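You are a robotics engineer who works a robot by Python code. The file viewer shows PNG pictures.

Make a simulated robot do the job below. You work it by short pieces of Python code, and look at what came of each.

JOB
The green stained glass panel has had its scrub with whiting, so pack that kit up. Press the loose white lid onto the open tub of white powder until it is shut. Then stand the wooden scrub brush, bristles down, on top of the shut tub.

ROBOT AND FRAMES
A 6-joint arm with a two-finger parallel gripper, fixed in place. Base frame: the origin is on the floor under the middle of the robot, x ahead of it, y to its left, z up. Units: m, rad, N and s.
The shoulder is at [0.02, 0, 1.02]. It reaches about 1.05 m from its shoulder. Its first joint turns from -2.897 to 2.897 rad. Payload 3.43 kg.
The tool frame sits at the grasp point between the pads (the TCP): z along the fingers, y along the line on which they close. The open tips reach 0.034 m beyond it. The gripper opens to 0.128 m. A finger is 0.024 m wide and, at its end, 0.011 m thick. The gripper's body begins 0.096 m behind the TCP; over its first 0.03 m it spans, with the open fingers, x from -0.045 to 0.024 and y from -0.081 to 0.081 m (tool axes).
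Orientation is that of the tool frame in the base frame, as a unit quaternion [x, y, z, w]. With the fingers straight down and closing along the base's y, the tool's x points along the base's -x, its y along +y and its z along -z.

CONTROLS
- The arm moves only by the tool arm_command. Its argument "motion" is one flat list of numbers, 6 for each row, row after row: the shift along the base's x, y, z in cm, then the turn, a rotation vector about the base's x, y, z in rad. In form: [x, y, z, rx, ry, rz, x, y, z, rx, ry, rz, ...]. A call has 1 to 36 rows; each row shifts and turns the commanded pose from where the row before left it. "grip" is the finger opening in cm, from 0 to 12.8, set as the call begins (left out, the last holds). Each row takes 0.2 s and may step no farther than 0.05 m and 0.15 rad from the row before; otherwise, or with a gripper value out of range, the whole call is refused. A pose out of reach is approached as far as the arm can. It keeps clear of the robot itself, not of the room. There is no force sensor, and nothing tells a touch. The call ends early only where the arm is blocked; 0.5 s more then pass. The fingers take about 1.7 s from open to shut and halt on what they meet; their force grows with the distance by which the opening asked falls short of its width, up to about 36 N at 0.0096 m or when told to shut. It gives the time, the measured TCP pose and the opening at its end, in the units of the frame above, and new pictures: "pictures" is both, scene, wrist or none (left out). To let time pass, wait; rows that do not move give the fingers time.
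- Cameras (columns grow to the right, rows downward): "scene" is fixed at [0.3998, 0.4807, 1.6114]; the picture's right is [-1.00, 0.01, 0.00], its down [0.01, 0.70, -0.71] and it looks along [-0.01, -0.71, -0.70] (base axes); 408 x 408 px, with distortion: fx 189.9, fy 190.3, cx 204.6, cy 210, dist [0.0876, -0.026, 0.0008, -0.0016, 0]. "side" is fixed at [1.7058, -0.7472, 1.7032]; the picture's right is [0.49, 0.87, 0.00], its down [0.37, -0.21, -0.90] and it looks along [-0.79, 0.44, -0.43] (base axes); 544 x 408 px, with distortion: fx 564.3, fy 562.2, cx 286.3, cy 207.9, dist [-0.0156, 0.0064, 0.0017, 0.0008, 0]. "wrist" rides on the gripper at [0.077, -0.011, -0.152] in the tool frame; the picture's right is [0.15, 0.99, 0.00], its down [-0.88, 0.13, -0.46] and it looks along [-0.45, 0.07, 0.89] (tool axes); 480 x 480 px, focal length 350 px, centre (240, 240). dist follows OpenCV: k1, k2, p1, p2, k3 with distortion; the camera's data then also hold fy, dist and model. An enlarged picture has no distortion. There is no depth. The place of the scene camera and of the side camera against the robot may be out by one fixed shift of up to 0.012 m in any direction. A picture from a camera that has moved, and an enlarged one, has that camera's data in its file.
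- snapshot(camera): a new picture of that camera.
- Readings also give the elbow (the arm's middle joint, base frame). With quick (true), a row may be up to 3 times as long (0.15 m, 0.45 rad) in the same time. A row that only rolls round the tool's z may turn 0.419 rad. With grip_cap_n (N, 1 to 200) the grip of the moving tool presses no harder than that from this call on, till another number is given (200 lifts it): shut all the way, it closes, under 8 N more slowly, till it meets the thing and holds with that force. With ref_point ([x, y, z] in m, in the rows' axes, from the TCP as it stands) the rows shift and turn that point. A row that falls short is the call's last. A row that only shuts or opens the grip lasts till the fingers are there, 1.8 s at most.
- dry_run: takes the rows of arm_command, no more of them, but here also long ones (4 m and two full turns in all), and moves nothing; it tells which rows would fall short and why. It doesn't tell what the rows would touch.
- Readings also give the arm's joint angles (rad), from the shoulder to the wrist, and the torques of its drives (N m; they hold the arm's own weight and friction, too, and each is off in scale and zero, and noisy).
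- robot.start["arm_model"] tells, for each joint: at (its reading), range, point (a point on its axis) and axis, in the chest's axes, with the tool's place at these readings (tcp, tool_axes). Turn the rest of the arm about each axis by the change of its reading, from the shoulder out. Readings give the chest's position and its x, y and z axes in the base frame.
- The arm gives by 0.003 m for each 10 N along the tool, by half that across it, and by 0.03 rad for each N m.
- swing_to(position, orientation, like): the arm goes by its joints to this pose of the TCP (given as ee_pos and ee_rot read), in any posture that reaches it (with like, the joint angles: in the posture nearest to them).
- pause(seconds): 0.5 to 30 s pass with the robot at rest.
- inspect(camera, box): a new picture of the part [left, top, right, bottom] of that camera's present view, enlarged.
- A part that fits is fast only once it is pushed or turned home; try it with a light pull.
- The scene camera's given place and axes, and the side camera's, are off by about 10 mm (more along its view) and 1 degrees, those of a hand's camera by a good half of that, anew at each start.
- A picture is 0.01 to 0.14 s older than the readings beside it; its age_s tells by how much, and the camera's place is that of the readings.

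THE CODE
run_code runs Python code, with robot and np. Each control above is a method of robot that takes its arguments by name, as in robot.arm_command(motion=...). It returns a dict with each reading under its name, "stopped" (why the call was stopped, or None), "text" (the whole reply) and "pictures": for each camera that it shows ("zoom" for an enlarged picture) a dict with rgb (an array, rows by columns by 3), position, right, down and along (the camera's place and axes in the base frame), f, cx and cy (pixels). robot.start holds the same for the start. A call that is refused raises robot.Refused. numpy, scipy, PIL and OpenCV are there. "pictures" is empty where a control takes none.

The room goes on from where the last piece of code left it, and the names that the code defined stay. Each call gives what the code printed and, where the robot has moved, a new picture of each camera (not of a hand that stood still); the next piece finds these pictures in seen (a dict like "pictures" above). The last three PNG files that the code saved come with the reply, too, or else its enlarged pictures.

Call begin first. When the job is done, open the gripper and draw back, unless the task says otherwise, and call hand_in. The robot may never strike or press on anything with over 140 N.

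Request:
begin()

```text
The code runs in /workdir/runs/start0.
time: 0.0
ee_pos: [0.3487, -0.2518, 1.1757]
ee_rot: [-0.001, 1.0, 0.0, 0.001]
grip_width: 0.1279
joint angles: [0.654, -0.079, 0.0, 1.731, 0.002, 1.487, -0.654]
joint torques: [-0.69, -10.5, 1.15, -9.44, 0.11, 0.1, 0.13]
elbow: [0.0244, -0.0055, 1.4187]
chest position: [-0.0006, -0.0009, 1.0185]
chest axes: [[1.0, 0.0, -0.0002], [0.0, 1.0, 0.0], [0.0002, 0.0, 1.0]]
at 0 s; pictures: scene, wrist, side
```

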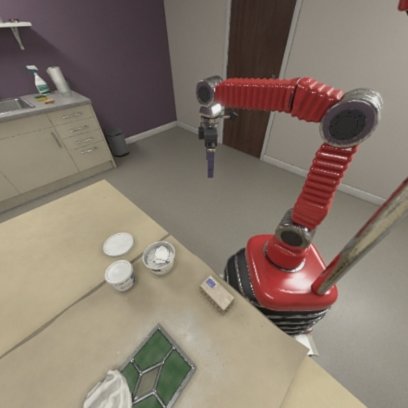

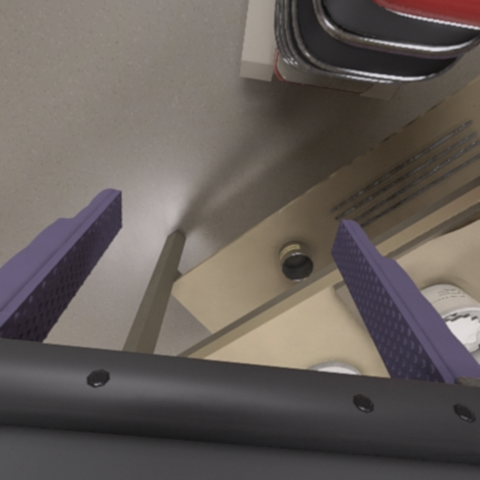

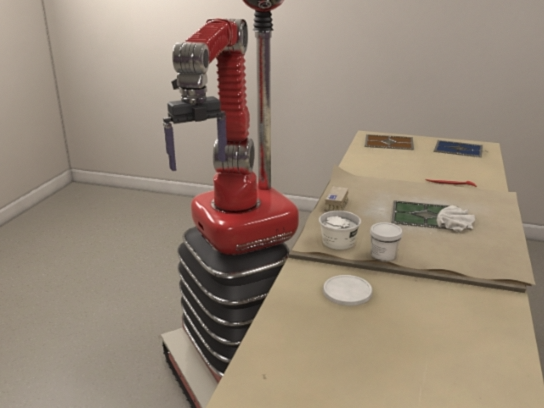

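```python
import json
print({k:(v if k!='pictures' else None) for k,v in robot.start.items()})
for c,p in robot.start['pictures'].items():
    print(c,{k:v for k,v in p.items() if k!='rgb'})
r1=robot.inspect(camera='scene',box=[90,215,250,325])
r2=robot.inspect(camera='side',box=[300,170,420,320])
```

```text
{'stopped': None, 'text': 'time: 0.0\nee_pos: [0.3487, -0.2518, 1.1757]\nee_rot: [-0.001, 1.0, 0.0, 0.001]\ngrip_width: 0.1279\njoint angles: [0.654, -0.079, 0.0, 1.731, 0.002, 1.487, -0.654]\njoint torques: [-0.69, -10.5, 1.15, -9.44, 0.11, 0.1, 0.13]\nelbow: [0.0244, -0.0055, 1.4187]\nchest position: [-0.0006, -0.0009, 1.0185]\nchest axes: [[1.0, 0.0, -0.0002], [0.0, 1.0, 0.0], [0.0002, 0.0, 1.0]]', 'time': 0.0, 'ee_pos': [0.3487, -0.2518, 1.1757], 'ee_rot': [-0.001, 1.0, 0.0, 0.001], 'grip_width': 0.1279, 'joint angles': [0.654, -0.079, 0.0, 1.731, 0.002, 1.487, -0.654], 'joint torques': [-0.69, -10.5, 1.15, -9.44, 0.11, 0.1, 0.13], 'elbow': [0.0244, -0.0055, 1.4187], 'chest position': [-0.0006, -0.0009, 1.0185], 'chest axes': [[1.0, 0.0, -0.0002], [0.0, 1.0, 0.0], [0.0002, 0.0, 1.0]], 'pictures': None, 'arm_model': {'at': [0.65485, -0.07802, 0.0, 1.73206, 0.00122, 1.48615, -0.65467], 'range': [[-2.86234, 2.86234], [-1.46608, 2.05949], [0.0, 0.0], [0.03491, 2.56563], [-2.86234, 2.86234], [-2.00713, 2.00713], [-3.00197, 3.00197]], 'point': [[0.0199, 0.0, -0.1735], [0.0198, 0.0, 0.0015], [0.0124, 0.0057, 0.1206], [0.0268, -0.0054, 0.4018], [0.131, -0.0855, 0.431], [0.3469, -0.2512, 0.4083], [0.347, -0.2512, 0.3383]], 'axis': [[0.0002, 0.0, -1.0], [0.6091, 0.7931, 0.0001], [0.0, 0.0, 0.0], [0.6091, 0.7931, 0.0001], [0.7904, -0.607, -0.0832], [0.6092, 0.793, 0.0012], [0.0018, 0.0002, -1.0]], 'slides': [False, False, False, False, False, False, False], 'tcp': [0.3473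, -0.2512, 0.1573], 'tool_axes': [[-1.0, 0.0004, -0.0018], [0.0004, 1.0, 0.0002], [0.0018, 0.0002, -1.0]]}}
scene {'position': array([0.3998, 0.4807, 1.6114]), 'right': array([-0.9999,  0.0108,  0.    ]), 'down': array([ 0.0076,  0.7029, -0.7112]), 'along': array([-0.0077, -0.7112, -0.703 ]), 'f': 189.9, 'cx': 204.6, 'cy': 210.0, 'fy': 190.3, 'dist': array([ 0.0876, -0.026 ,  0.0008, -0.0016,  0.    ]), 'model': 'radial', 'age_s': 0.1}
wrist {'position': array([ 0.2699, -0.2632,  1.3251]), 'right': array([-1.460e-01,  9.893e-01,  4.000e-04]), 'down': array([0.8797, 0.1297, 0.4574]), 'along': array([ 0.4525,  0.0671, -0.8893]), 'f': 350.4, 'cx': 240.0, 'cy': 240.0, 'age_s': 0.084}
side {'position': array([ 1.7058, -0.7472,  1.7032]), 'right': array([0.488 , 0.8729, 0.    ]), 'down': array([ 0.3733, -0.2087, -0.904 ]), 'along': array([-0.789 ,  0.4411, -0.4276]), 'f': 564.3, 'cx': 286.3, 'cy': 207.9, 'fy': 562.2, 'dist': array([-0.0156,  0.0064,  0.0017,  0.0008,  0.    ]), 'model': 'radial', 'age_s': 0.101}
at 0 s; pictures: 002_zoom.png, 003_zoom.png
```

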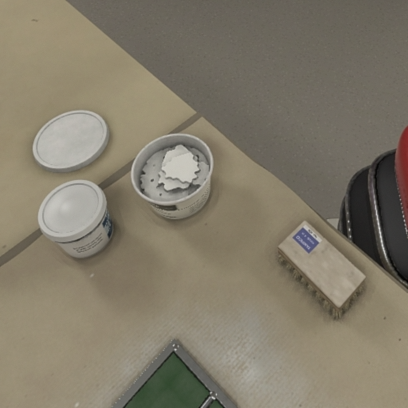

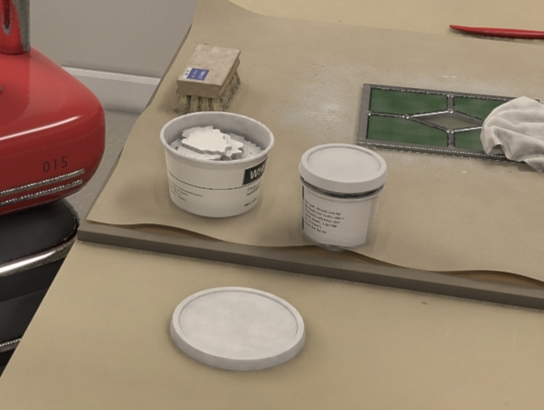

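```python
import cv2
from PIL import Image, ImageDraw
from scipy.spatial.transform import Rotation as R
def ray(p,u,v):
    fx=p['f'];fy=p.get('fy',fx)
    if 'dist' in p and p['dist'] is not None:
        K=np.array([[fx,0,p['cx']],[0,fy,p['cy']],[0,0,1.]])
        x,y=cv2.undistortPoints(np.array([[[u,v]]],float),K,np.array(p['dist'],float))[0,0]
    else:
        x=(u-p['cx'])/fx;y=(v-p['cy'])/fy
    d=np.array(p['along'])+x*np.array(p['right'])+y*np.array(p['down'])
    return np.array(p['position'],float),d/np.linalg.norm(d)
def proj(p,X):
    X=np.atleast_2d(X)-np.array(p['position'])
    c=np.stack([X@p['right'],X@p['down'],X@p['along']],1)
    fx=p['f'];fy=p.get('fy',fx)
    K=np.array([[fx,0,p['cx']],[0,fy,p['cy']],[0,0,1.]])
    d=np.array(p['dist'],float) if p.get('dist') is not None else np.zeros(5)
    return cv2.projectPoints(c,np.zeros(3),np.zeros(3),K,d)[0][:,0]
def tri(rs):
    A=np.zeros((3,3));b=np.zeros(3)
    for o,d in rs:
        M=np.eye(3)-np.outer(d,d);A+=M;b+=M@o
    X=np.linalg.solve(A,b)
    return X,[np.linalg.norm(np.cross(X-o,d)) for o,d in rs]
def onz(p,u,v,z):
    o,d=ray(p,u,v);return o+d*(z-o[2])/d[2]
zs=r1['pictures']['zoom'];zd=r2['pictures']['zoom']
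print({k:v for k,v in zs.items() if k!='rgb'},zs['rgb'].shape)
print({k:v for k,v in zd.items() if k!='rgb'},zd['rgb'].shape)
for n,a,b in [('lid',(71,139),(238,321)),('tub',(172,168),(217,138)),('tub2',(72,208),(343,163)),('brush',(322,263),(210,65)),('label',(306,239),(197,74)),('panel',(176,341),(363,84))]:
    print(n,tri([ray(zs,*a),ray(zd,*b)]))
```

```text
{'position': array([0.3998, 0.4807, 1.6114]), 'right': array([-0.9999,  0.0108,  0.    ]), 'down': array([ 0.0076,  0.7029, -0.7112]), 'along': array([-0.0077, -0.7112, -0.703 ]), 'f': 494.9, 'cx': 290.0, 'cy': 52.6, 'age_s': 0.1} (408, 408, 3)
{'position': array([ 1.7058, -0.7472,  1.7032]), 'right': array([0.488 , 0.8729, 0.    ]), 'down': array([ 0.3733, -0.2087, -0.904 ]), 'along': array([-0.789 ,  0.4411, -0.4276]), 'f': 1535.5, 'cx': 71.3, 'cy': 103.6, 'age_s': 0.101} (410, 544, 3)
lid (array([ 0.75582832, -0.02626598,  0.92079994]), [np.float64(0.013834008353469937), np.float64(0.013834008353469873)])
tub (array([0.55751239, 0.07937694, 0.99450461]), [np.float64(0.012504588304474937), np.float64(0.012504588304474925)])
tub2 (array([0.67679112, 0.14715304, 1.00512776]), [np.float64(0.012174706595422947), np.float64(0.012174706595423034)])
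brush (array([0.3488051 , 0.20905279, 0.96805508]), [np.float64(0.010032566641202254), np.float64(0.010032566641202277)])
label (array([0.36850729, 0.17779325, 0.97081936]), [np.float64(0.010231045539665813), np.float64(0.01023104553966577)])
panel (array([0.51733751, 0.30275763, 0.99207135]), [np.float64(0.01252480012334815), np.float64(0.012524800123348317)])
at 0 s; pictures: none, as the robot has not moved
```

```python
state={'pos':np.array(robot.start['ee_pos']),'rot':R.from_quat(robot.start['ee_rot'])}
cmd={'pos':state['pos'].copy(),'rot':state['rot']}
views=[]
def upd(r):
    state['pos']=np.array(r['ee_pos']);state['rot']=R.from_quat(r['ee_rot']);state['r']=r
    if r.get('stopped'): print('STOPPED',r['stopped'])
    return r
DOWN=R.from_quat([0,1,0,0])
def yawrot(deg,tilt=None):
    return R.from_euler('z',deg,degrees=True)*DOWN
def rows_to(pos,rot,step=0.04,astep=0.12,base=None):
    base=base or cmd
    dp=np.array(pos,float)-base['pos'];rv=(rot*base['rot'].inv()).as_rotvec()
    n=int(max(1,np.ceil(np.linalg.norm(dp)/step),np.ceil(np.linalg.norm(rv)/astep)))
    return [list(dp*100/n)+list(rv/n)]*n
def go(pos=None,rot=None,step=0.04,astep=0.12,pictures=None,show=True,**kw):
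    pos=cmd['pos'] if pos is None else np.array(pos,float)
    rot=cmd['rot'] if rot is None else rot
    rows=rows_to(pos,rot,step,astep)
    while rows:
        ch,rows=rows[:36],rows[36:]
        a=dict(kw)
        if pictures and not rows:a['pictures']=pictures
        r=upd(robot.arm_command(motion=[float(x) for row in ch for x in row],**a))
        if r.get('stopped'):
            cmd['pos']=state['pos'].copy();cmd['rot']=state['rot'];print(r['text']);return r
    cmd['pos']=pos.copy();cmd['rot']=rot
    if show:print('t',r['time'],'pos',r['ee_pos'],'err mm',np.round((state['pos']-pos)*1000,1),'roterr',np.round((state['rot']*rot.inv()).as_rotvec(),4),'grip',r['grip_width'],'tq',r['joint torques'])
    return r
def snap(name=None):
    r=robot.snapshot(camera='wrist');p=r['pictures']['wrist']
    p=dict(p);p['tcp']=state['pos'].copy();p['rot']=state['rot']
    views.append(p);print('view',len(views)-1)
    return p
print(robot.dry_run(motion=[float(x) for row in rows_to([0.68,0,1.2],DOWN) for x in row])['text'])
go([0.68,0.0,1.2],DOWN)
p=snap()
```

```text
every row is in reach
t 3.5 pos [0.6787, 0.0011, 1.1985] err mm [-1.3  1.1 -1.5] roterr [ 0.    -0.002  0.002] grip 0.1279 tq [-0.8, -27.25, 1.28, -8.63, 0.13, 0.16, 0.11]
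view 0
at 4 s; pictures: scene, wrist, side
```

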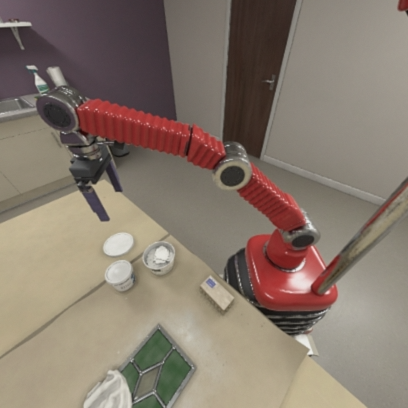

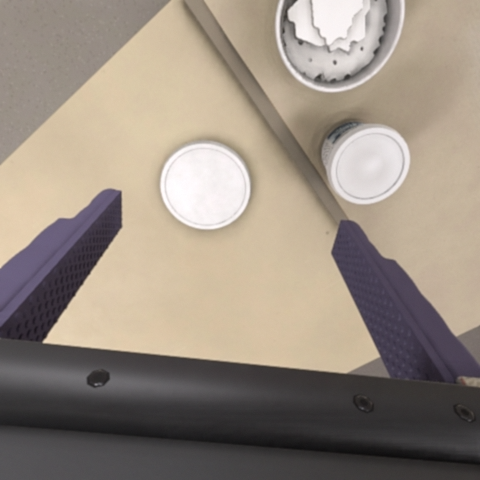

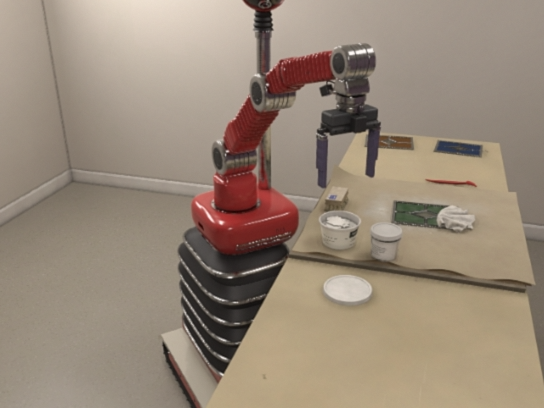

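```python
def zoom_on(X,half=0.085,save=None):
    p=snap()
    c=proj(p,X)[0];d=(np.array(X)-p['position'])@p['along'];h=half/d*p['f']
    h=min(h,239)
    cx=np.clip(c[0],h,480-h);cy=np.clip(c[1],h,480-h)
    box=[int(cx-h),int(cy-h),int(cx-h)+int(2*h),int(cy-h)+int(2*h)]
    z=dict(robot.inspect(camera='wrist',box=box)['pictures']['zoom']);z['tcp']=state['pos'].copy();z['rot']=state['rot'];z['full']=p
    return z
p=views[0]
print(onz(p,206,185,0.92),onz(p,340,25,0.99),onz(p,369,164,1.0))
L0=onz(p,206,185,0.92);T0=np.array([0.56,0.09,0.99])
lidv=[];tubv=[]
lidv.append(zoom_on(L0))
go([0.73,-0.04,1.10],DOWN);lidv.append(zoom_on(L0))
go([0.60,0.08,1.15],DOWN);tubv.append(zoom_on(T0))
Image.fromarray(np.hstack([lidv[0]['rgb'],lidv[1]['rgb'],tubv[0]['rgb']])).save('a.png')
```

```text
[ 0.74827681 -0.03318941  0.92      ] [0.5616673  0.07190566 0.99      ] [0.67481831 0.13153725 1.        ]
view 1
t 4.6 pos [0.728, -0.0396, 1.099] err mm [-2.   0.4 -1. ] roterr [0.002 0.    0.002] grip 0.1279 tq [0.02, -29.51, 1.31, -8.96, 0.0, 0.08, 0.08]
view 2
t 6.1 pos [0.597, 0.0813, 1.1504] err mm [-3.   1.3  0.4] roterr [-0.002 -0.004  0.002] grip 0.1279 tq [-0.43, -21.4, 1.36, -9.61, 0.18, 0.18, 0.1]
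view 3
at 6 s; pictures: scene, wrist, side, a.png
```

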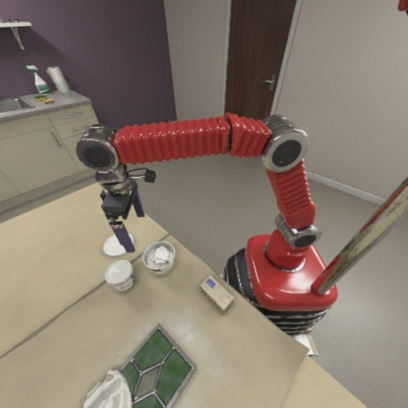

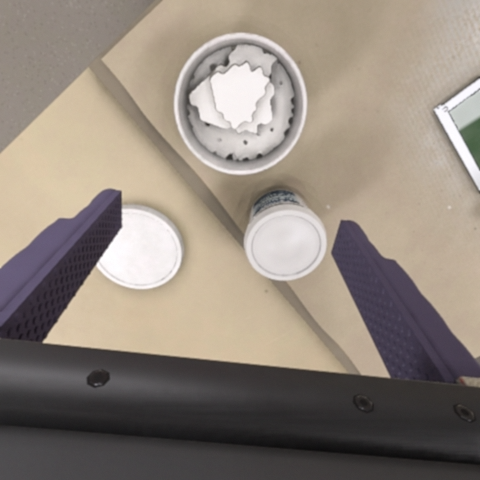

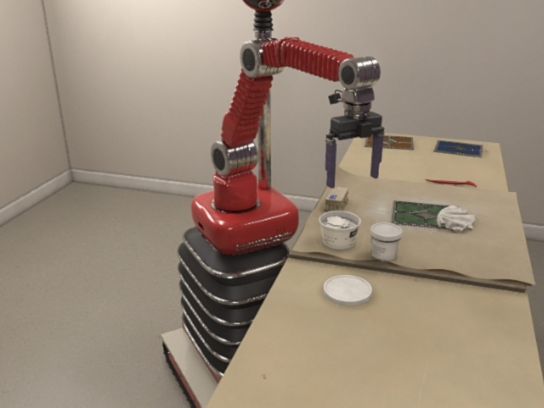

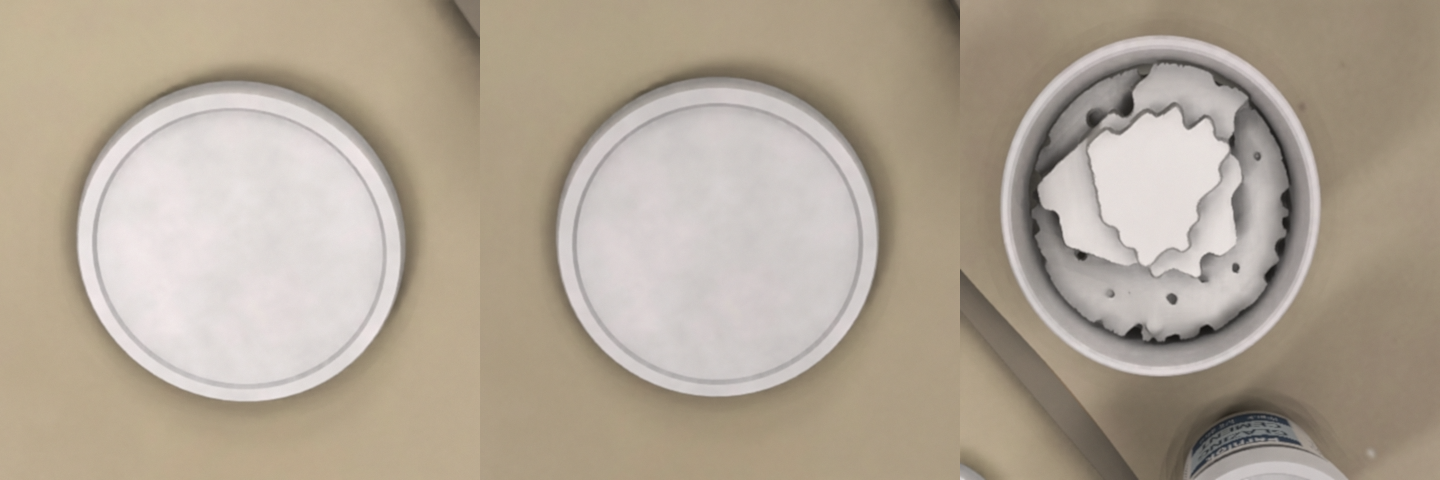

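```python
def view_at(X,yaw,h,fwd=0.0,lat=0.0):
    rot=yawrot(yaw)
    off=R.from_euler('z',yaw,degrees=True).apply([fwd,lat,0])
    go([X[0]+off[0],X[1]+off[1],h],rot,astep=0.14)
    return zoom_on(X,half=0.08)
L0=np.array([0.748,-0.033,0.92]);T0=np.array([0.562,0.072,0.99])
tubv.append(view_at(T0,0,1.09,0.0))
tubv.append(view_at(T0,-70,1.10,0.01))
tubv.append(view_at(T0,-70,1.22,-0.06))
lidv.append(view_at(L0,-70,1.12,-0.02))
lidv.append(view_at(L0,-135,1.08,0.0))
tubv.append(view_at(T0,-135,1.12,0.0))
Image.fromarray(np.vstack([np.hstack([v['rgb'] for v in tubv[1:4]]),np.hstack([v['rgb'] for v in [tubv[4]]+lidv[2:4]])])).save('a.png')
```

```text
t 7.0 pos [0.5602, 0.0719, 1.0914] err mm [-1.8 -0.1  1.4] roterr [ 0.    -0.002  0.002] grip 0.1279 tq [-0.95, -18.89, 1.0, -9.52, -0.01, 0.16, 0.17]
view 4
t 9.3 pos [0.5654, 0.0638, 1.0995] err mm [-0.   1.2 -0.5] roterr [-0.0005  0.0028 -0.0037] grip 0.1279 tq [-1.25, -19.57, 1.09, -9.21, 0.11, 0.02, 0.08]
view 5
t 10.8 pos [0.5421, 0.1304, 1.2211] err mm [0.6 2.  1.1] roterr [-0.0033  0.0023  0.0008] grip 0.1279 tq [-0.34, -18.52, 0.79, -9.3, 0.2, 0.07, 0.05]
view 6
t 12.8 pos [0.7407, -0.0138, 1.1173] err mm [-0.5  0.4 -2.7] roterr [-0.0005  0.0028  0.0008] grip 0.1279 tq [-1.01, -31.23, 0.9, -8.39, 0.03, 0.03, 0.15]
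view 7
t 14.9 pos [0.7462, -0.0325, 1.0794] err mm [-1.8  0.5 -0.6] roterr [ 0.0011  0.0026 -0.0014] grip 0.1279 tq [-0.56, -31.11, 1.08, -9.05, 0.19, 0.0, 0.06]
view 8
t 16.6 pos [0.562, 0.072, 1.1204] err mm [0.  0.  0.4] roterr [ 0.0008 -0.0018 -0.0014] grip 0.1279 tq [-0.26, -18.92, 1.08, -9.38, 0.22, 0.1, 0.09]
view 9
at 17 s; pictures: scene, wrist, side, a.png
```

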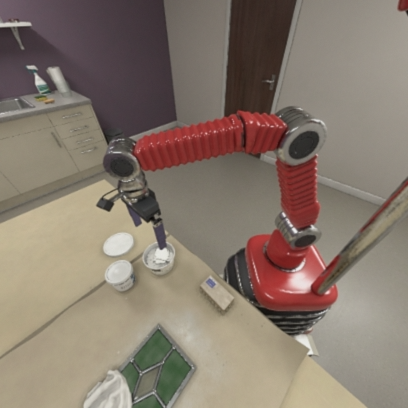

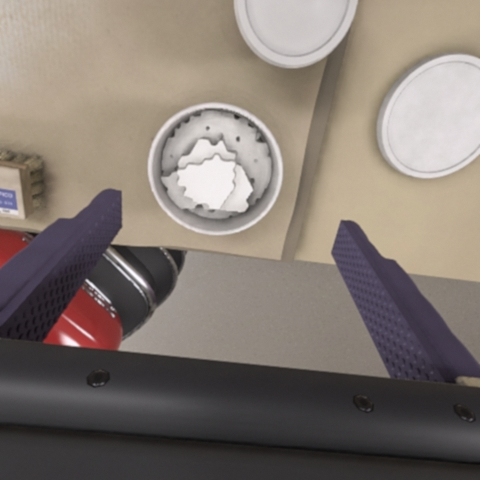

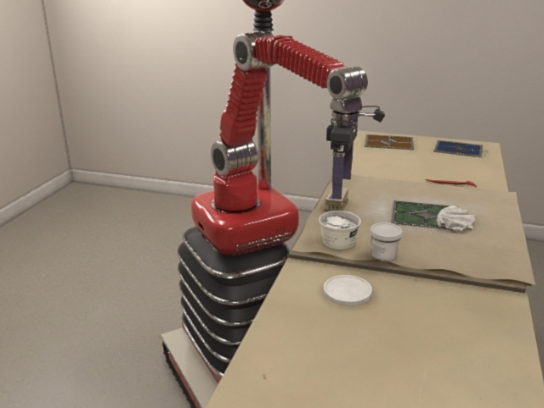

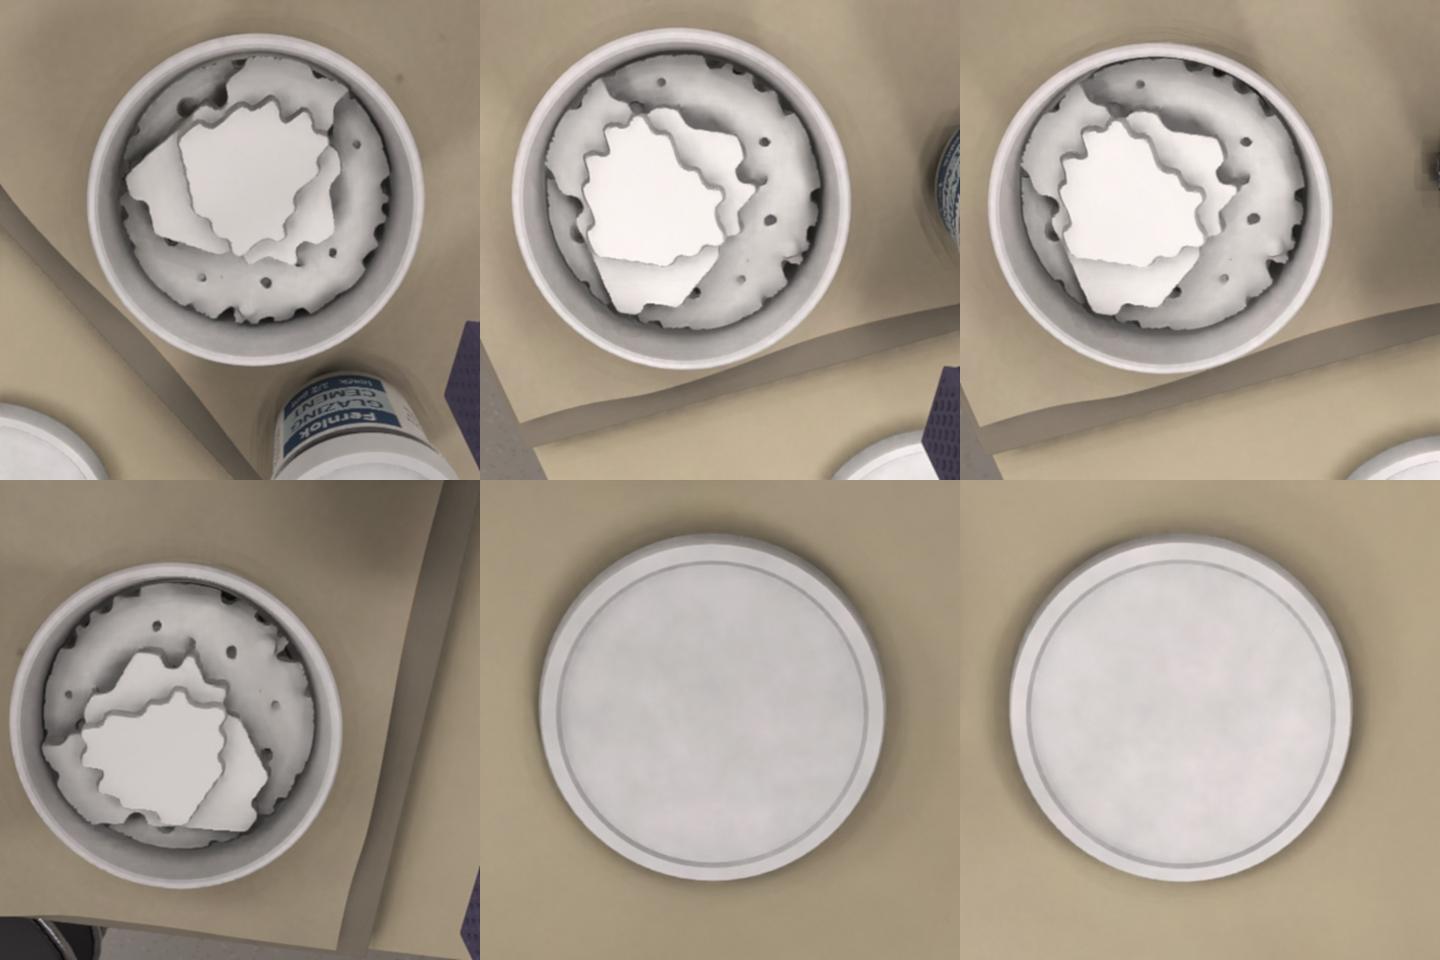

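```python
from scipy.ndimage import map_coordinates, gaussian_filter
from scipy.optimize import least_squares
def radial(img,c,rmin,rmax,n=120):
    th=np.linspace(0,2*np.pi,n,endpoint=False);rr=np.arange(rmin,rmax,0.25)
    xs=c[0]+np.cos(th)[:,None]*rr;ys=c[1]+np.sin(th)[:,None]*rr
    return th,rr,map_coordinates(img,[ys,xs],order=1,mode='nearest')
def white_blob(rgb):
    f=gaussian_filter(rgb.astype(float),(1.5,1.5,0))
    m=((f[...,2]/(f[...,0]+1)>0.92)&(f[...,0]>110)).astype(np.uint8)
    m=cv2.morphologyEx(m,cv2.MORPH_CLOSE,np.ones((3,3)))
    cs,_=cv2.findContours(m,cv2.RETR_EXTERNAL,cv2.CHAIN_APPROX_NONE)
    c=max(cs,key=cv2.contourArea)
    return cv2.fitEllipse(c)
def ell_pts(e,n=120,s=0):
    (cx,cy),(a,b),ang=e;t=np.linspace(0,2*np.pi,n,endpoint=False);ang=np.radians(ang)
    Rm=np.array([[np.cos(ang),-np.sin(ang)],[np.sin(ang),np.cos(ang)]])
    P=np.stack([(a/2+s)*np.cos(t),(b/2+s)*np.sin(t)],1)@Rm.T
    return P+[cx,cy],P/np.linalg.norm(P,axis=1)[:,None]
def refine(img,P,N,lo,hi,mode):
    ss=np.arange(lo,hi,0.2)
    pr=map_coordinates(img,[P[:,1,None]+N[:,1,None]*ss,P[:,0,None]+N[:,0,None]*ss],order=1,mode='nearest')
    if mode=='fall':k=np.argmin(np.gradient(pr,axis=1),1)
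    elif mode=='rise':k=np.argmax(np.gradient(pr,axis=1),1)
    else:k=np.argmin(pr,1)
    return P+N*ss[k][:,None]
def robust_ell(Q):
    keep=np.ones(len(Q),bool)
    for i in range(4):
        e=cv2.fitEllipse(Q[keep].astype(np.float32));E,_=ell_pts(e,1500)
        d=np.min(np.linalg.norm(Q[:,None]-E[None],axis=2),1);keep=d<max(0.8,2.5*np.median(d))
    return e,Q[keep]
ims=[]
for v in tubv:
    e=white_blob(v['rgb']);P,N=ell_pts(e)
    b=gaussian_filter(v['rgb'][...,2].astype(float),1.0)
    e,Q=robust_ell(refine(b,P,N,-5,5,'fall'));v['Q']=Q
for v in lidv:
    e=white_blob(v['rgb']);P,N=ell_pts(e)
    b=gaussian_filter(v['rgb'].astype(float).mean(2),1.0)
    v['Qo']=refine(gaussian_filter(v['rgb'][...,2].astype(float),1.0),P,N,-5,5,'fall')
    e,Q=robust_ell(refine(b,P,N,-34,-12,'min'));v['Q']=Q
for v in tubv+lidv:
    im=Image.fromarray(v['rgb']).copy();d=ImageDraw.Draw(im)
    for q in v['Q']:d.ellipse([q[0]-1,q[1]-1,q[0]+1,q[1]+1],fill='red')
    ims.append(np.array(im))
Image.fromarray(np.vstack([np.hstack(ims[i:i+3]) for i in (0,3,6)])).save('a.png')
def corr(v,h):
    Rt=v['rot'];dR=R.from_rotvec(Rt.apply(h[3:6]))
    q=dict(v);q['position']=np.array(v['position'])+Rt.apply(h[:3])
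    for k in('right','down','along'):q[k]=dR.apply(v[k])
    if len(h)>6:q['f']=v['f']*(1+h[6])
    return q
def back(v,Q,z):
    D=np.array(v['along'])+((Q[:,0:1]+0.5-v['cx'])/v['f'])*v['right']+((Q[:,1:2]+0.5-v['cy'])/v['f'])*v['down']
    return v['position']+D*((z-v['position'][2])/D[:,2:3])
def res(x,det=False):
    h=x[:6];out=[]
    for vs,c in((tubv,x[6:10]),(lidv,x[10:14])):
        for v in vs:
            W=back(corr(v,h),v['Q'],c[2]);r=np.linalg.norm(W[:,:2]-c[:2],axis=1)-c[3]
            out.append(r*1000/np.sqrt(len(r))/0.6)
            if det:
                A=np.c_[2*W[:,:2],np.ones(len(W))];s=np.linalg.lstsq(A,(W[:,:2]**2).sum(1),rcond=None)[0]
                print(np.round((s[:2]-c[:2])*1000,2),round((np.sqrt(s[2]+s[0]**2+s[1]**2)-c[3])*1000,2),round(r.std()*1000,2))
    out.append(h[:3]/0.005);out.append(h[3:]/0.01)
    return np.concatenate(out)
s=least_squares(res,np.r_[np.zeros(6),0.562,0.072,0.99,0.055,0.748,-0.033,0.92,0.05],x_scale=0.001)
print(np.round(s.x,4));print(np.round(np.sqrt(np.diag(np.linalg.inv(s.jac.T@s.jac))),4));_=res(s.x,True)
```

```text
[ 5.400e-03  3.000e-03 -1.000e-04 -5.000e-03  7.400e-03  1.300e-03
  5.479e-01  7.990e-02  9.806e-01  5.720e-02  7.486e-01 -2.910e-02
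  9.073e-01  5.260e-02]
[0.0017 0.0017 0.005  0.0054 0.005  0.0079 0.0005 0.0005 0.0067 0.0009
 0.0006 0.0005 0.0072 0.0008]
[ 0.1  -0.63] 0.04 0.46
[0.17 0.14] -0.2 0.18
[0.32 0.09] -0.24 0.25
[-0.32 -0.22] 0.23 0.29
[-0.29  0.61] 0.16 0.49
[0.01 0.24] 0.05 0.19
[-0.18  0.39] 0.01 0.32
[-0.16 -0.04] 0.0 0.15
[ 0.34 -0.57] -0.05 0.48
at 17 s; pictures: a.png
```

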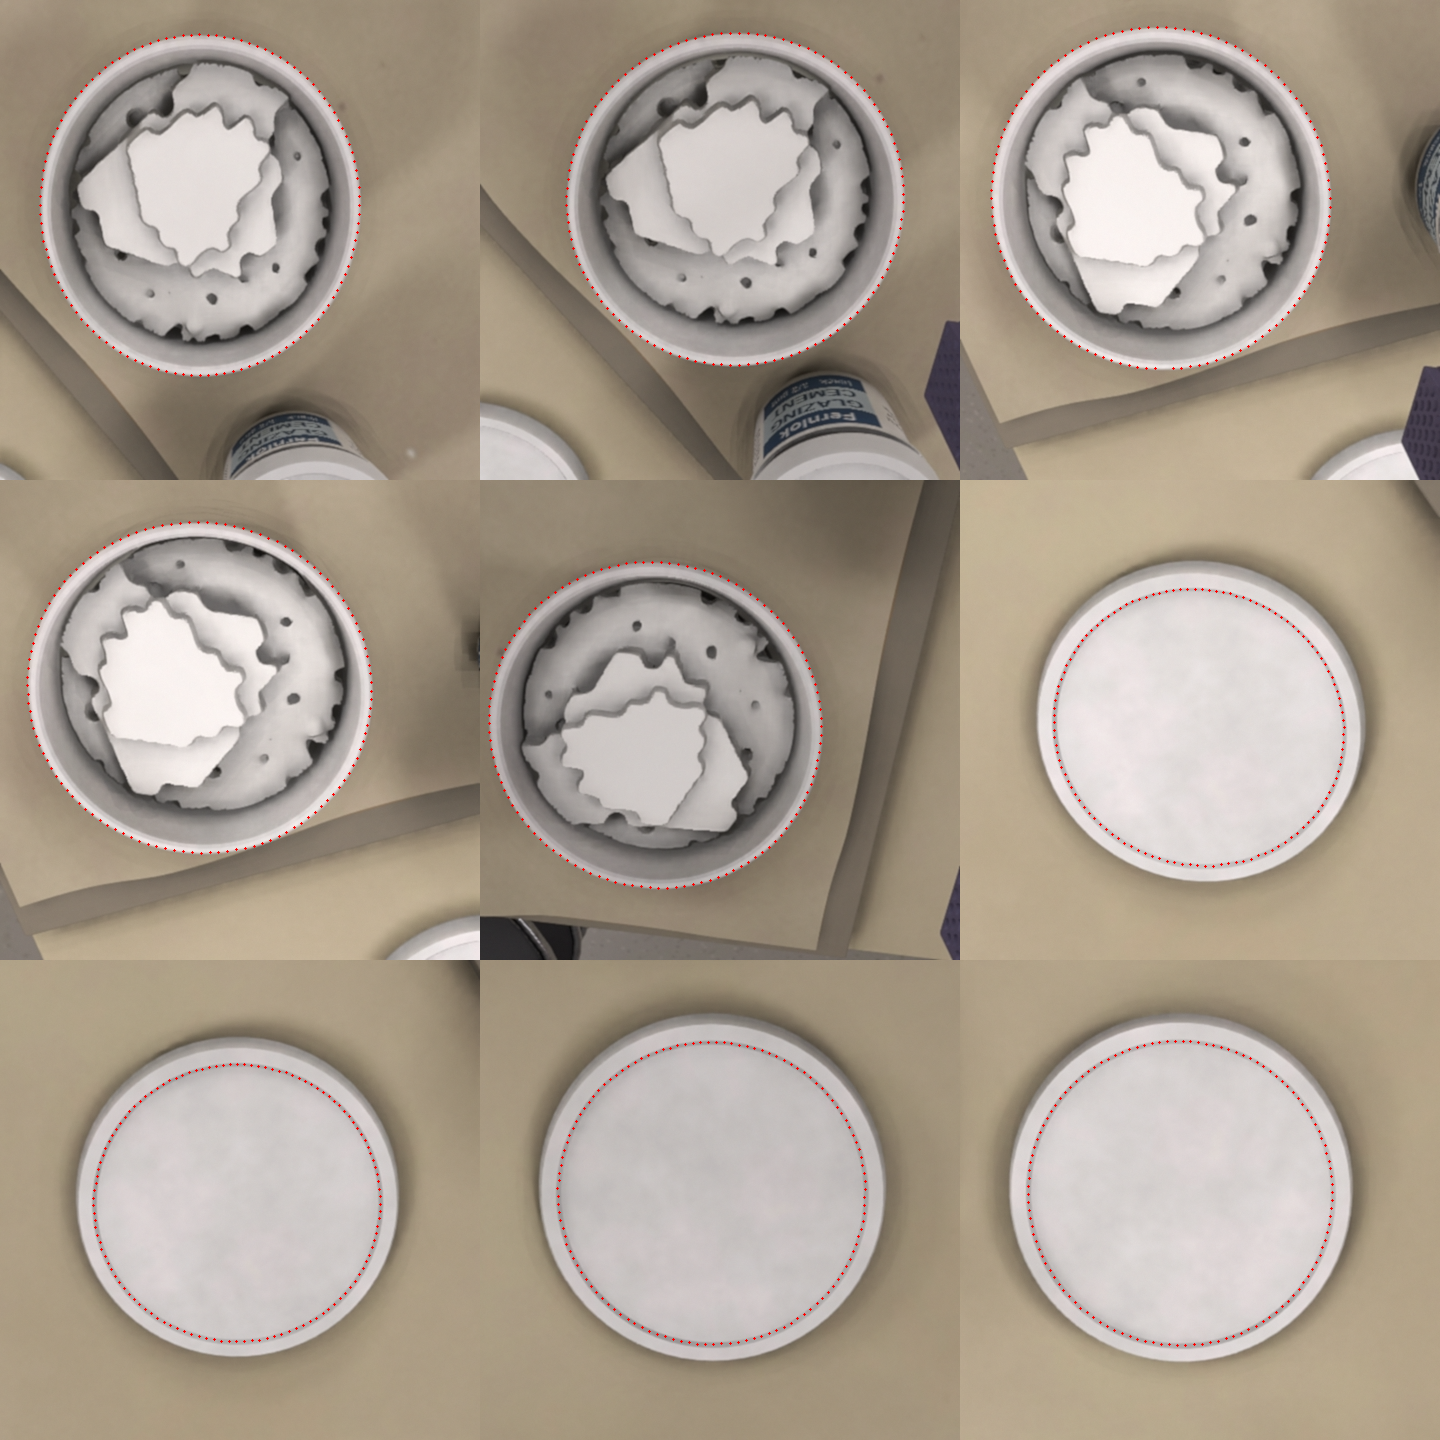

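```python
H=s.x[:6].copy();TUB=s.x[6:10].copy();LID=s.x[10:14].copy()
def tilted(yaw,pitch,roll=0):
    return R.from_euler('z',yaw,degrees=True)*R.from_euler('y',-pitch,degrees=True)*R.from_euler('x',roll,degrees=True)*DOWN
def view_t(X,rot,d):
    pos=np.array(X[:3])-d*rot.apply([0,0,1])
    rows=rows_to(pos,rot,0.04,0.14)
    t=robot.dry_run(motion=[float(x) for row in rows for x in row])['text']
    if 'every row' not in t:
        print(t);return None
    go(pos,rot,astep=0.14)
    return zoom_on(X[:3],half=0.08)
go([0.56,0.02,1.16],yawrot(-40),astep=0.14)
go([0.52,0.0,1.16],yawrot(45),astep=0.14)
new=[]
a=view_t(TUB,tilted(45,38),0.14);new.append(a)
b=view_t(LID,tilted(45,40),0.16);new.append(b)
Image.fromarray(np.hstack([v['rgb'] for v in new if v is not None])).save('a.png')
print(state['r']['joint angles'])
```

```text
t 19.4 pos [0.5572, 0.0221, 1.1614] err mm [-2.8  2.1  1.4] roterr [0.     0.     0.0002] grip 0.1279 tq [-0.98, -18.12, 1.24, -9.59, 0.03, 0.17, 0.11]
t 22.1 pos [0.5179, 0.0026, 1.1593] err mm [-2.1  2.6 -0.7] roterr [-0.0008  0.0018  0.005 ] grip 0.1279 tq [-0.93, -15.91, 1.33, -9.41, 0.11, 0.23, 0.17]
t 23.7 pos [0.4871, 0.0205, 1.0913] err mm [0.1 1.6 0.3] roterr [-0.0025  0.0029  0.0001] grip 0.1279 tq [-1.28, -10.0, 1.23, -9.33, 0.83, 0.02, 0.12]
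view 10
t 25.4 pos [0.6766, -0.1008, 1.0271] err mm [ 0.7  1.1 -2.8] roterr [-0.0038  0.0072  0.0029] grip 0.1279 tq [-1.3, -22.12, 1.26, -9.17, 0.83, 0.09, 0.1]
view 11
[0.375, 0.438, 0.0, 1.588, 0.791, 0.97, -1.578]
at 25 s; pictures: scene, wrist, side, a.png
```

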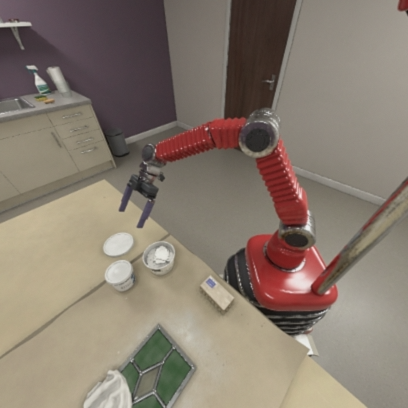

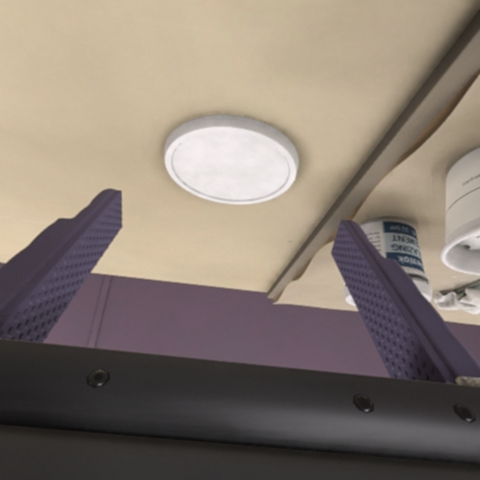

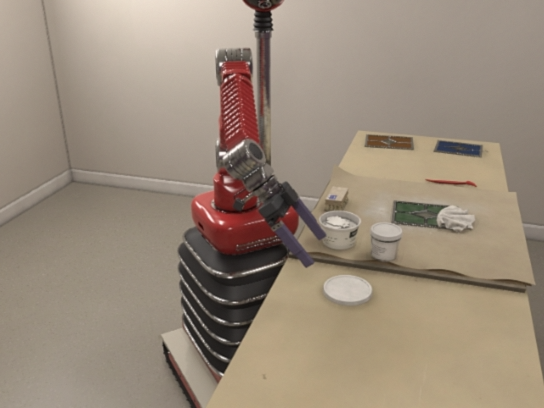

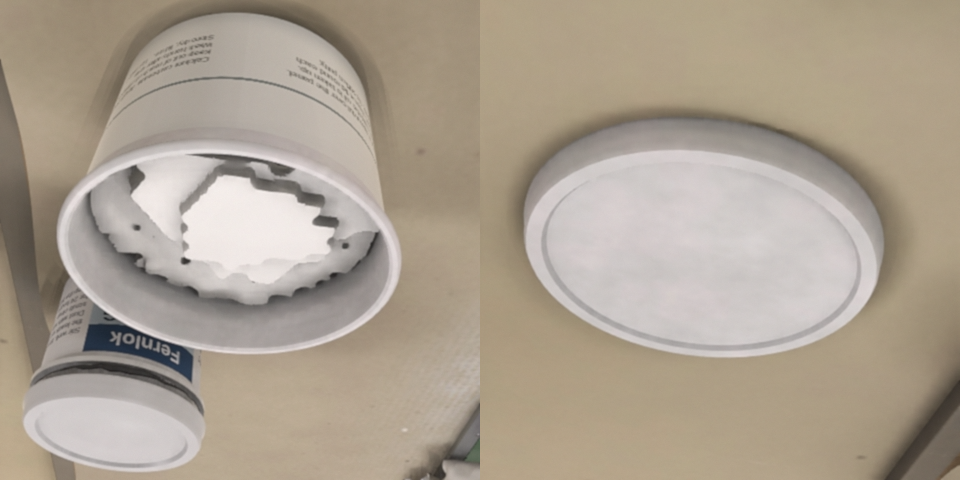

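```python
def pj(v,X):
    X=np.atleast_2d(X)-v['position'];z=X@v['along']
    return np.stack([v['cx']+v['f']*(X@v['right'])/z-0.5,v['cy']+v['f']*(X@v['down'])/z-0.5],1)
def circ(c,r,z=None,n=120,t=None):
    t=np.linspace(0,2*np.pi,n,endpoint=False) if t is None else t
    return np.stack([c[0]+r*np.cos(t),c[1]+r*np.sin(t),np.full(len(t),c[2] if z is None else z)],1)
def normals(P):
    T=np.roll(P,-1,0)-np.roll(P,1,0);N=np.stack([T[:,1],-T[:,0]],1);N/=np.linalg.norm(N,axis=1)[:,None]
    if np.mean(np.sum(N*(P-P.mean(0)),1))<0:N=-N
    return N
def draw(v,sets,scale=2):
    im=Image.fromarray(v['rgb']).resize((v['rgb'].shape[1]*scale,v['rgb'].shape[0]*scale),Image.BICUBIC);d=ImageDraw.Draw(im)
    for Q,col in sets:
        for q in (Q+0.5)*scale:d.ellipse([q[0]-1,q[1]-1,q[0]+1,q[1]+1],fill=col)
    return np.array(im)
ta,lb=new
P1=pj(corr(ta,H),circ(TUB,TUB[3]));P2=pj(corr(lb,H),circ(LID,0.059));P3=pj(corr(lb,H),circ(LID,LID[3]))
Image.fromarray(np.hstack([draw(ta,[(P1,'red')]),draw(lb,[(P2,'red'),(P3,'blue')])])).save('a.png')
```

```text
at 25 s; pictures: a.png
```

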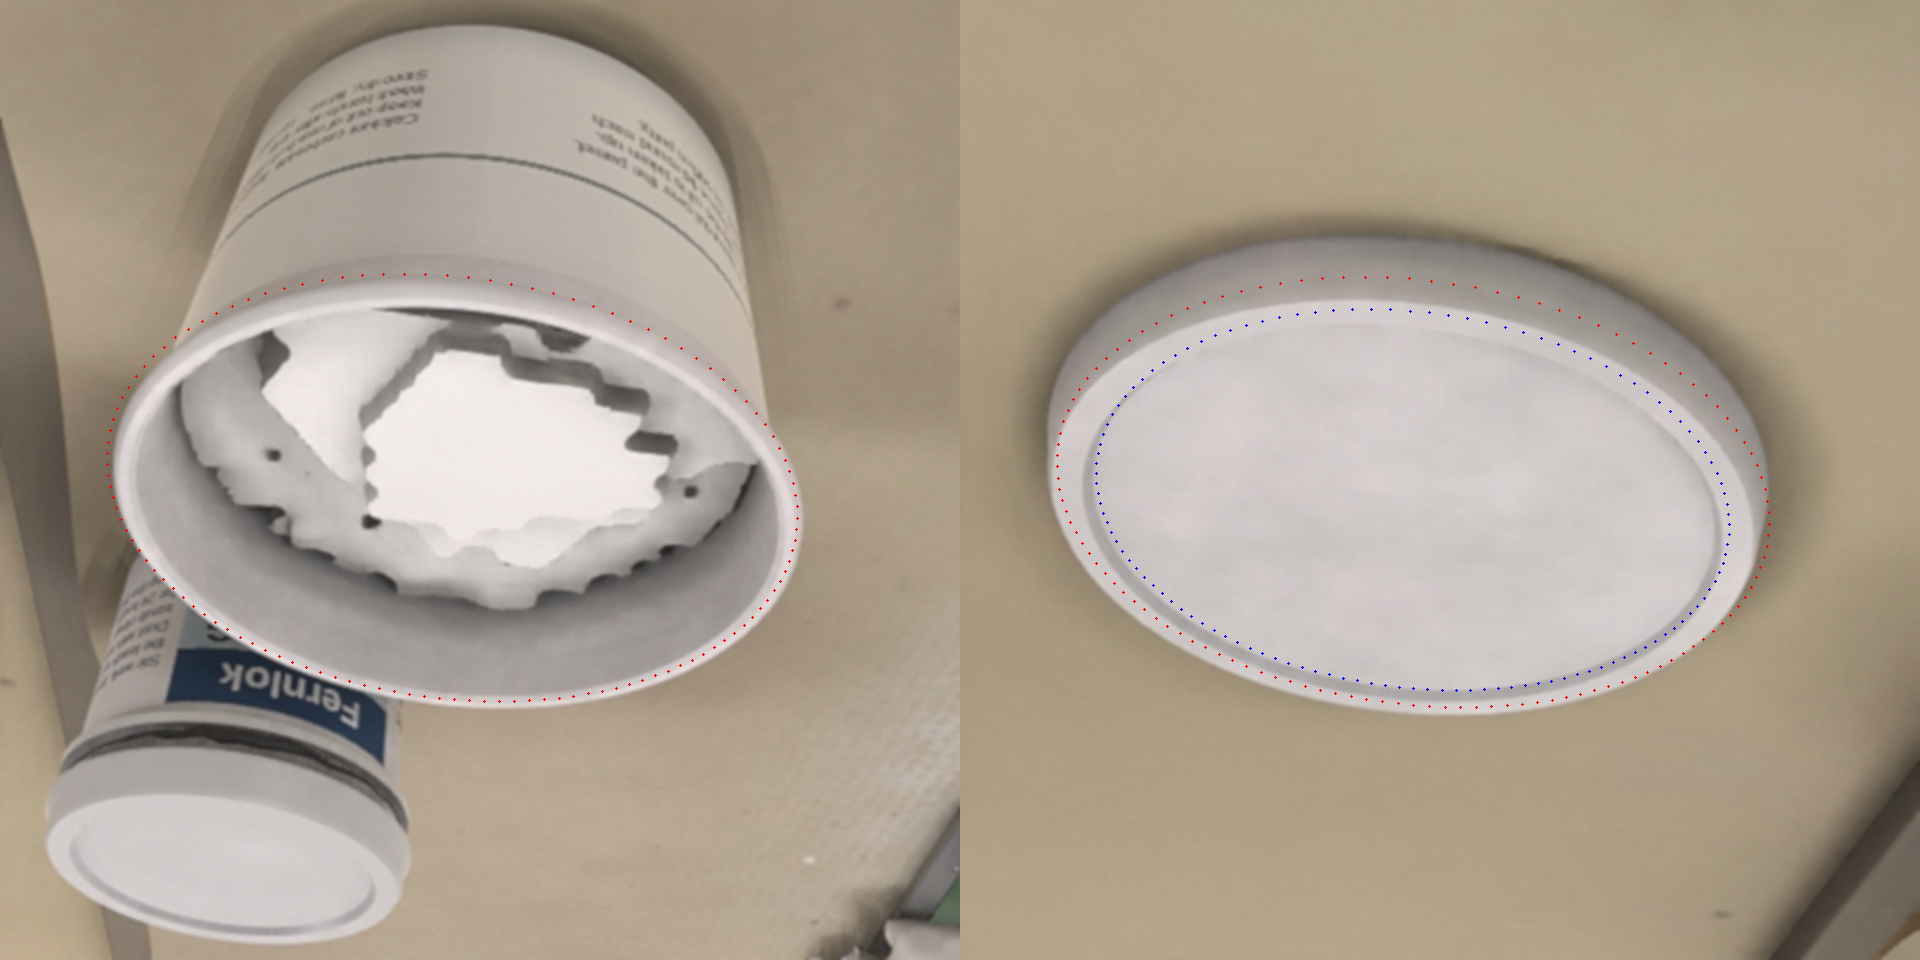

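```python
def lid_edge(v,h,c,r,win=14):
    P=pj(corr(v,h),circ(c,r));N=normals(P)
    g=gaussian_filter(v['rgb'][...,2].astype(float),1.0)
    return P,N,g
for v in lidv:
    # start from groove, step outward to the first fall
    P=pj(corr(v,H),circ(LID,0.0585));N=normals(P);g=gaussian_filter(v['rgb'][...,2].astype(float),1.0)
    e,v['E']=robust_ell(refine(g,P,N,-4,4,'fall'))
pts=np.array([[1049,462],[1100,379],[1200,325],[1350,299],[1500,317],[1650,378],[1730,455],[1757,530],[1730,615],[1620,688],[1450,714],[1280,690],[1140,620],[1070,540]],float)
pts[:,0]-=960;pts=pts/2
e=cv2.fitEllipse(pts.astype(np.float32));P,N=ell_pts(e);N=normals(P)
e,lb['E']=robust_ell(refine(gaussian_filter(lb['rgb'][...,2].astype(float),1.0),P,N,-3,3,'fall'))
pts=np.array([[113,470],[150,377],[260,305],[420,280],[600,318],[750,410],[802,520],[770,605],[660,682],[500,708],[320,680],[180,600]],float)/2
e=cv2.fitEllipse(pts.astype(np.float32));P,N=ell_pts(e);N=normals(P)
Q=refine(gaussian_filter(ta['rgb'][...,2].astype(float),1.0),P,N,-3,3,'fall')
m=((Q[:,1]>185)&(Q[:,0]<120))|((Q[:,1]>222)&(Q[:,0]>205))
m&=~((Q[:,0]>60)&(Q[:,0]<120)&(Q[:,1]>262))
ta['Q']=Q[m]
def rays(v,Q):
    D=np.array(v['along'])+((Q[:,0:1]+0.5-v['cx'])/v['f'])*v['right']+((Q[:,1:2]+0.5-v['cy'])/v['f'])*v['down']
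    return D/np.linalg.norm(D,axis=1)[:,None]
def circ_res(v,Q,c,r,rho=0):
    # signed image-plane distance (as metres at the circle) from the projected circle
    W=back(v,Q,c[2]);t=np.arctan2(W[:,1]-c[1],W[:,0]-c[0]);D=rays(v,Q)
    C=circ(c,r,t=t);T=np.stack([-np.sin(t),np.cos(t),0*t],1);n=np.cross(T,D);n/=np.linalg.norm(n,axis=1)[:,None]
    n*=np.sign(np.sum(n[:,:2]*(C[:,:2]-c[:2]),1))[:,None]
    return np.sum((W-C)*n,1)-rho
def res2(x,det=False):
    h=x[:6];out=[]
    for vs,c,key,rho in((tubv+tubt,x[6:10],'Q',0.002),(lidv+lidt,x[10:14],'E',0)):
        for v in vs:
            r=circ_res(corr(v,h),v[key],c,c[3],rho)
            out.append(r*1000/np.sqrt(len(r))/0.4)
            if det:print(round(r.mean()*1000,2),round(r.std()*1000,2))
    out.append(h[:3]/0.004);out.append(h[3:]/0.007)
    return np.concatenate(out)
tubt=[ta];lidt=[lb]
s2=least_squares(res2,np.r_[H,TUB[:3],0.055,LID[:3],0.059],x_scale=0.001)
print(np.round(s2.x,4).tolist());print(np.round(np.sqrt(np.diag(np.linalg.inv(s2.jac.T@s2.jac))),4));_=res2(s2.x,True)
H=s2.x[:6];TUB=s2.x[6:10];LID=s2.x[10:14]
Image.fromarray(np.hstack([draw(ta,[(ta['Q'],'red'),(pj(corr(ta,H),circ(TUB,TUB[3])),'blue'),(pj(corr(ta,H),circ(TUB,0.048,z=TUB[2]-0.065)),'green')]),draw(lb,[(lb['E'],'red'),(pj(corr(lb,H),circ(LID,LID[3])),'blue'),(pj(corr(lb,H),circ(LID,LID[3],z=LID[2]-0.012)),'green')])])).save('a.png')
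```

```text
[0.0064, 0.003, -0.0021, -0.0059, 0.0049, 0.0038, 0.5477, 0.08, 0.9823, 0.0553, 0.7488, -0.0293, 0.9107, 0.0585]
[0.0011 0.0011 0.0025 0.0035 0.003  0.0052 0.0003 0.0003 0.0011 0.0005
 0.0003 0.0003 0.0009 0.0004]
0.03 0.48
-0.2 0.15
-0.24 0.33
0.2 0.4
0.18 0.41
0.03 0.59
0.09 0.25
0.04 0.42
0.02 0.28
-0.03 0.32
-0.19 0.67
at 25 s; pictures: a.png
```

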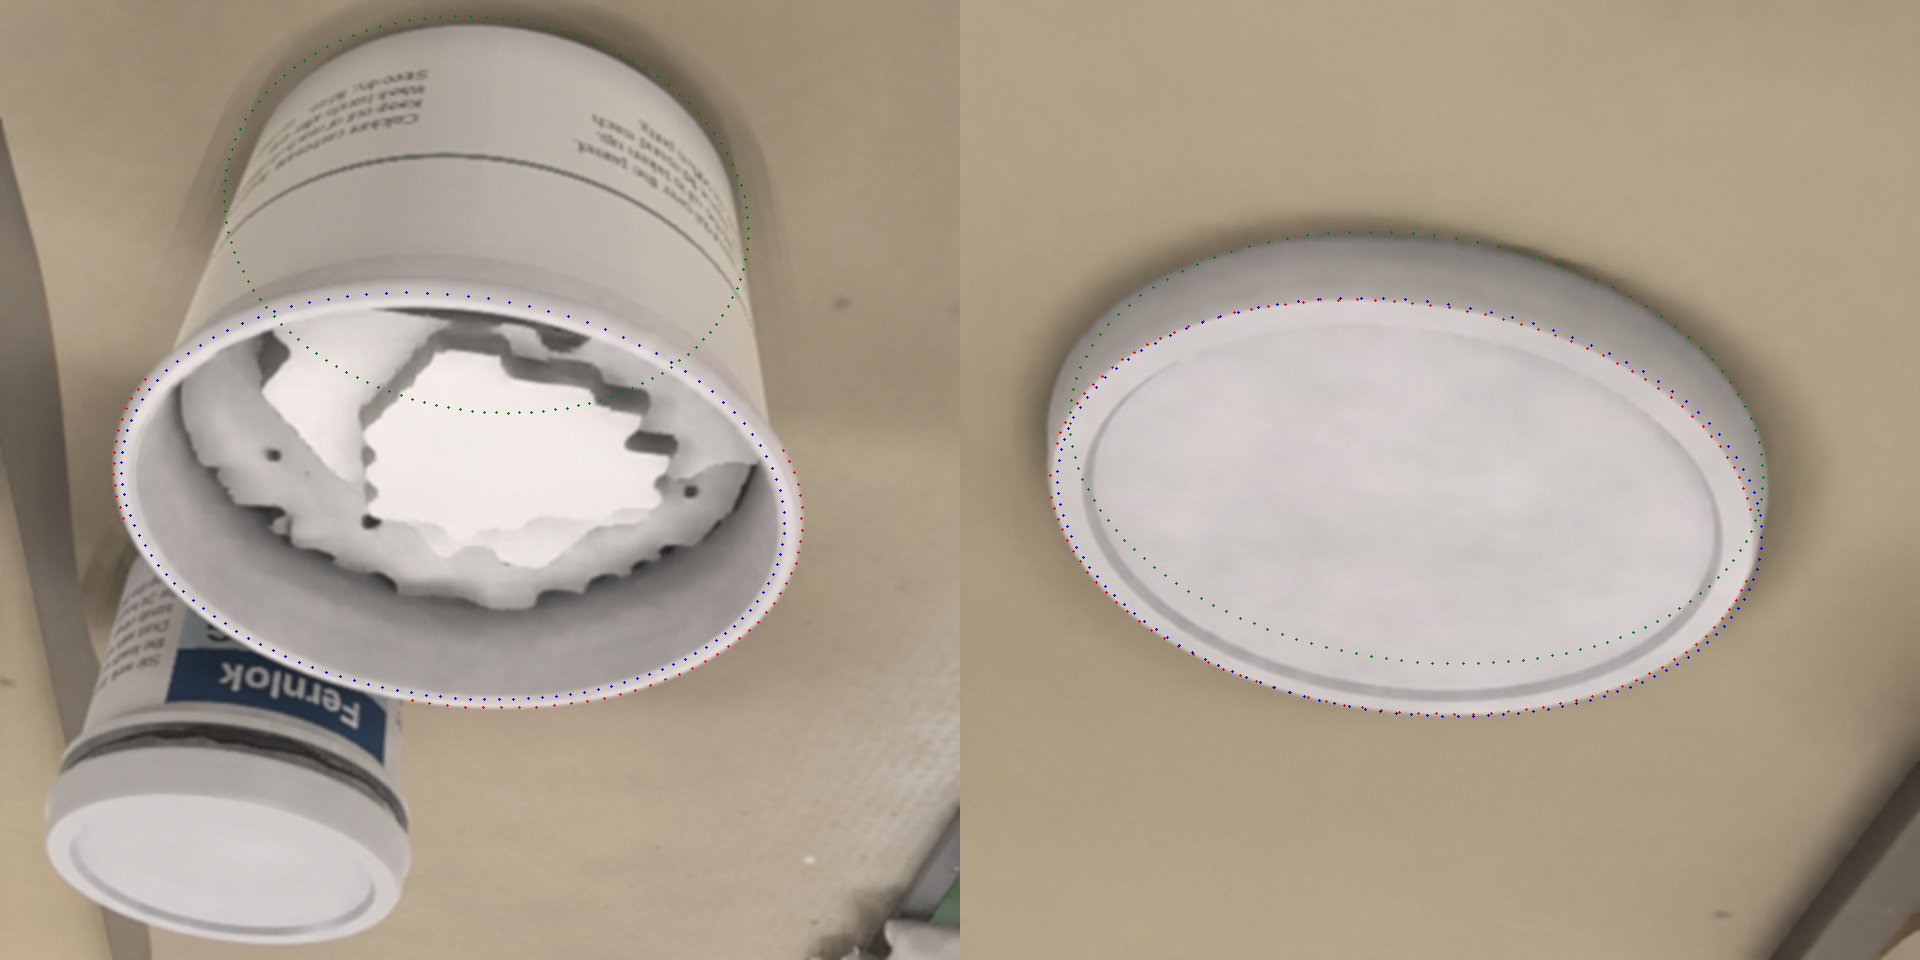

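```python
v=corr(views[0],H)
print('board edge',back(v,np.array([[184,3.],[260,113],[335,222]]),0.90))
print('tub2',back(v,np.array([[369,164.]]),0.99))
def settle(pos,rot,tol=0.0006,n=3,**kw):
    pos=np.array(pos,float)
    for i in range(n):
        e=pos-state['pos'];er=(rot*state['rot'].inv())
        if np.linalg.norm(e)<tol and er.magnitude()<0.004:break
        go(cmd['pos']+0.8*e,R.from_rotvec(0.7*er.as_rotvec())*cmd['rot'],show=False,**kw)
    print('settled',state['pos'],np.round((state['pos']-pos)*1000,1),np.round((state['rot']*rot.inv()).as_rotvec(),4),'cmd',np.round(cmd['pos'],4))
YAW=-15
RG=yawrot(YAW)
go([LID[0],LID[1],1.06],RG,astep=0.14)
go([LID[0],LID[1],0.965],RG,step=0.025)
settle([LID[0],LID[1],0.965],RG)
p=snap()
def tipmarks(w,ztip=0.034):
    return np.array([state['pos']+state['rot'].apply([sx*0.012,sy*w/2,ztip]) for sx in(-1,1) for sy in(-1,1)])
pc=corr(p,H)
Image.fromarray(draw(p,[(pj(pc,circ(LID,LID[3])),'red'),(pj(pc,tipmarks(0.128)),'yellow')])).save('a.png')
```

```text
board edge [[ 0.54796539 -0.0721875   0.9       ]
 [ 0.64701938  0.02768561  0.9       ]
 [ 0.77600259  0.15724051  0.9       ]]
tub2 [[0.67032386 0.14211333 0.99      ]]
t 27.7 pos [0.7489, -0.028, 1.0584] err mm [ 0.1  1.3 -1.6] roterr [-0.0025 -0.0037 -0.003 ] grip 0.1279 tq [-1.34, -31.56, 1.07, -9.26, 0.21, 0.15, 0.08]
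t 28.9 pos [0.7496, -0.0274, 0.9626] err mm [ 0.8  1.9 -2.4] roterr [-0.002   0.0003 -0.0011] grip 0.1279 tq [-0.5, -31.32, 1.42, -9.35, 0.11, 0.04, 0.14]
settled [ 0.7487 -0.0283  0.9651] [-0.1  1.   0.1] [-0.0022 -0.0017 -0.0011] cmd [ 0.7498 -0.0306  0.9659]
view 12
at 30 s; pictures: scene, wrist, side, a.png
```

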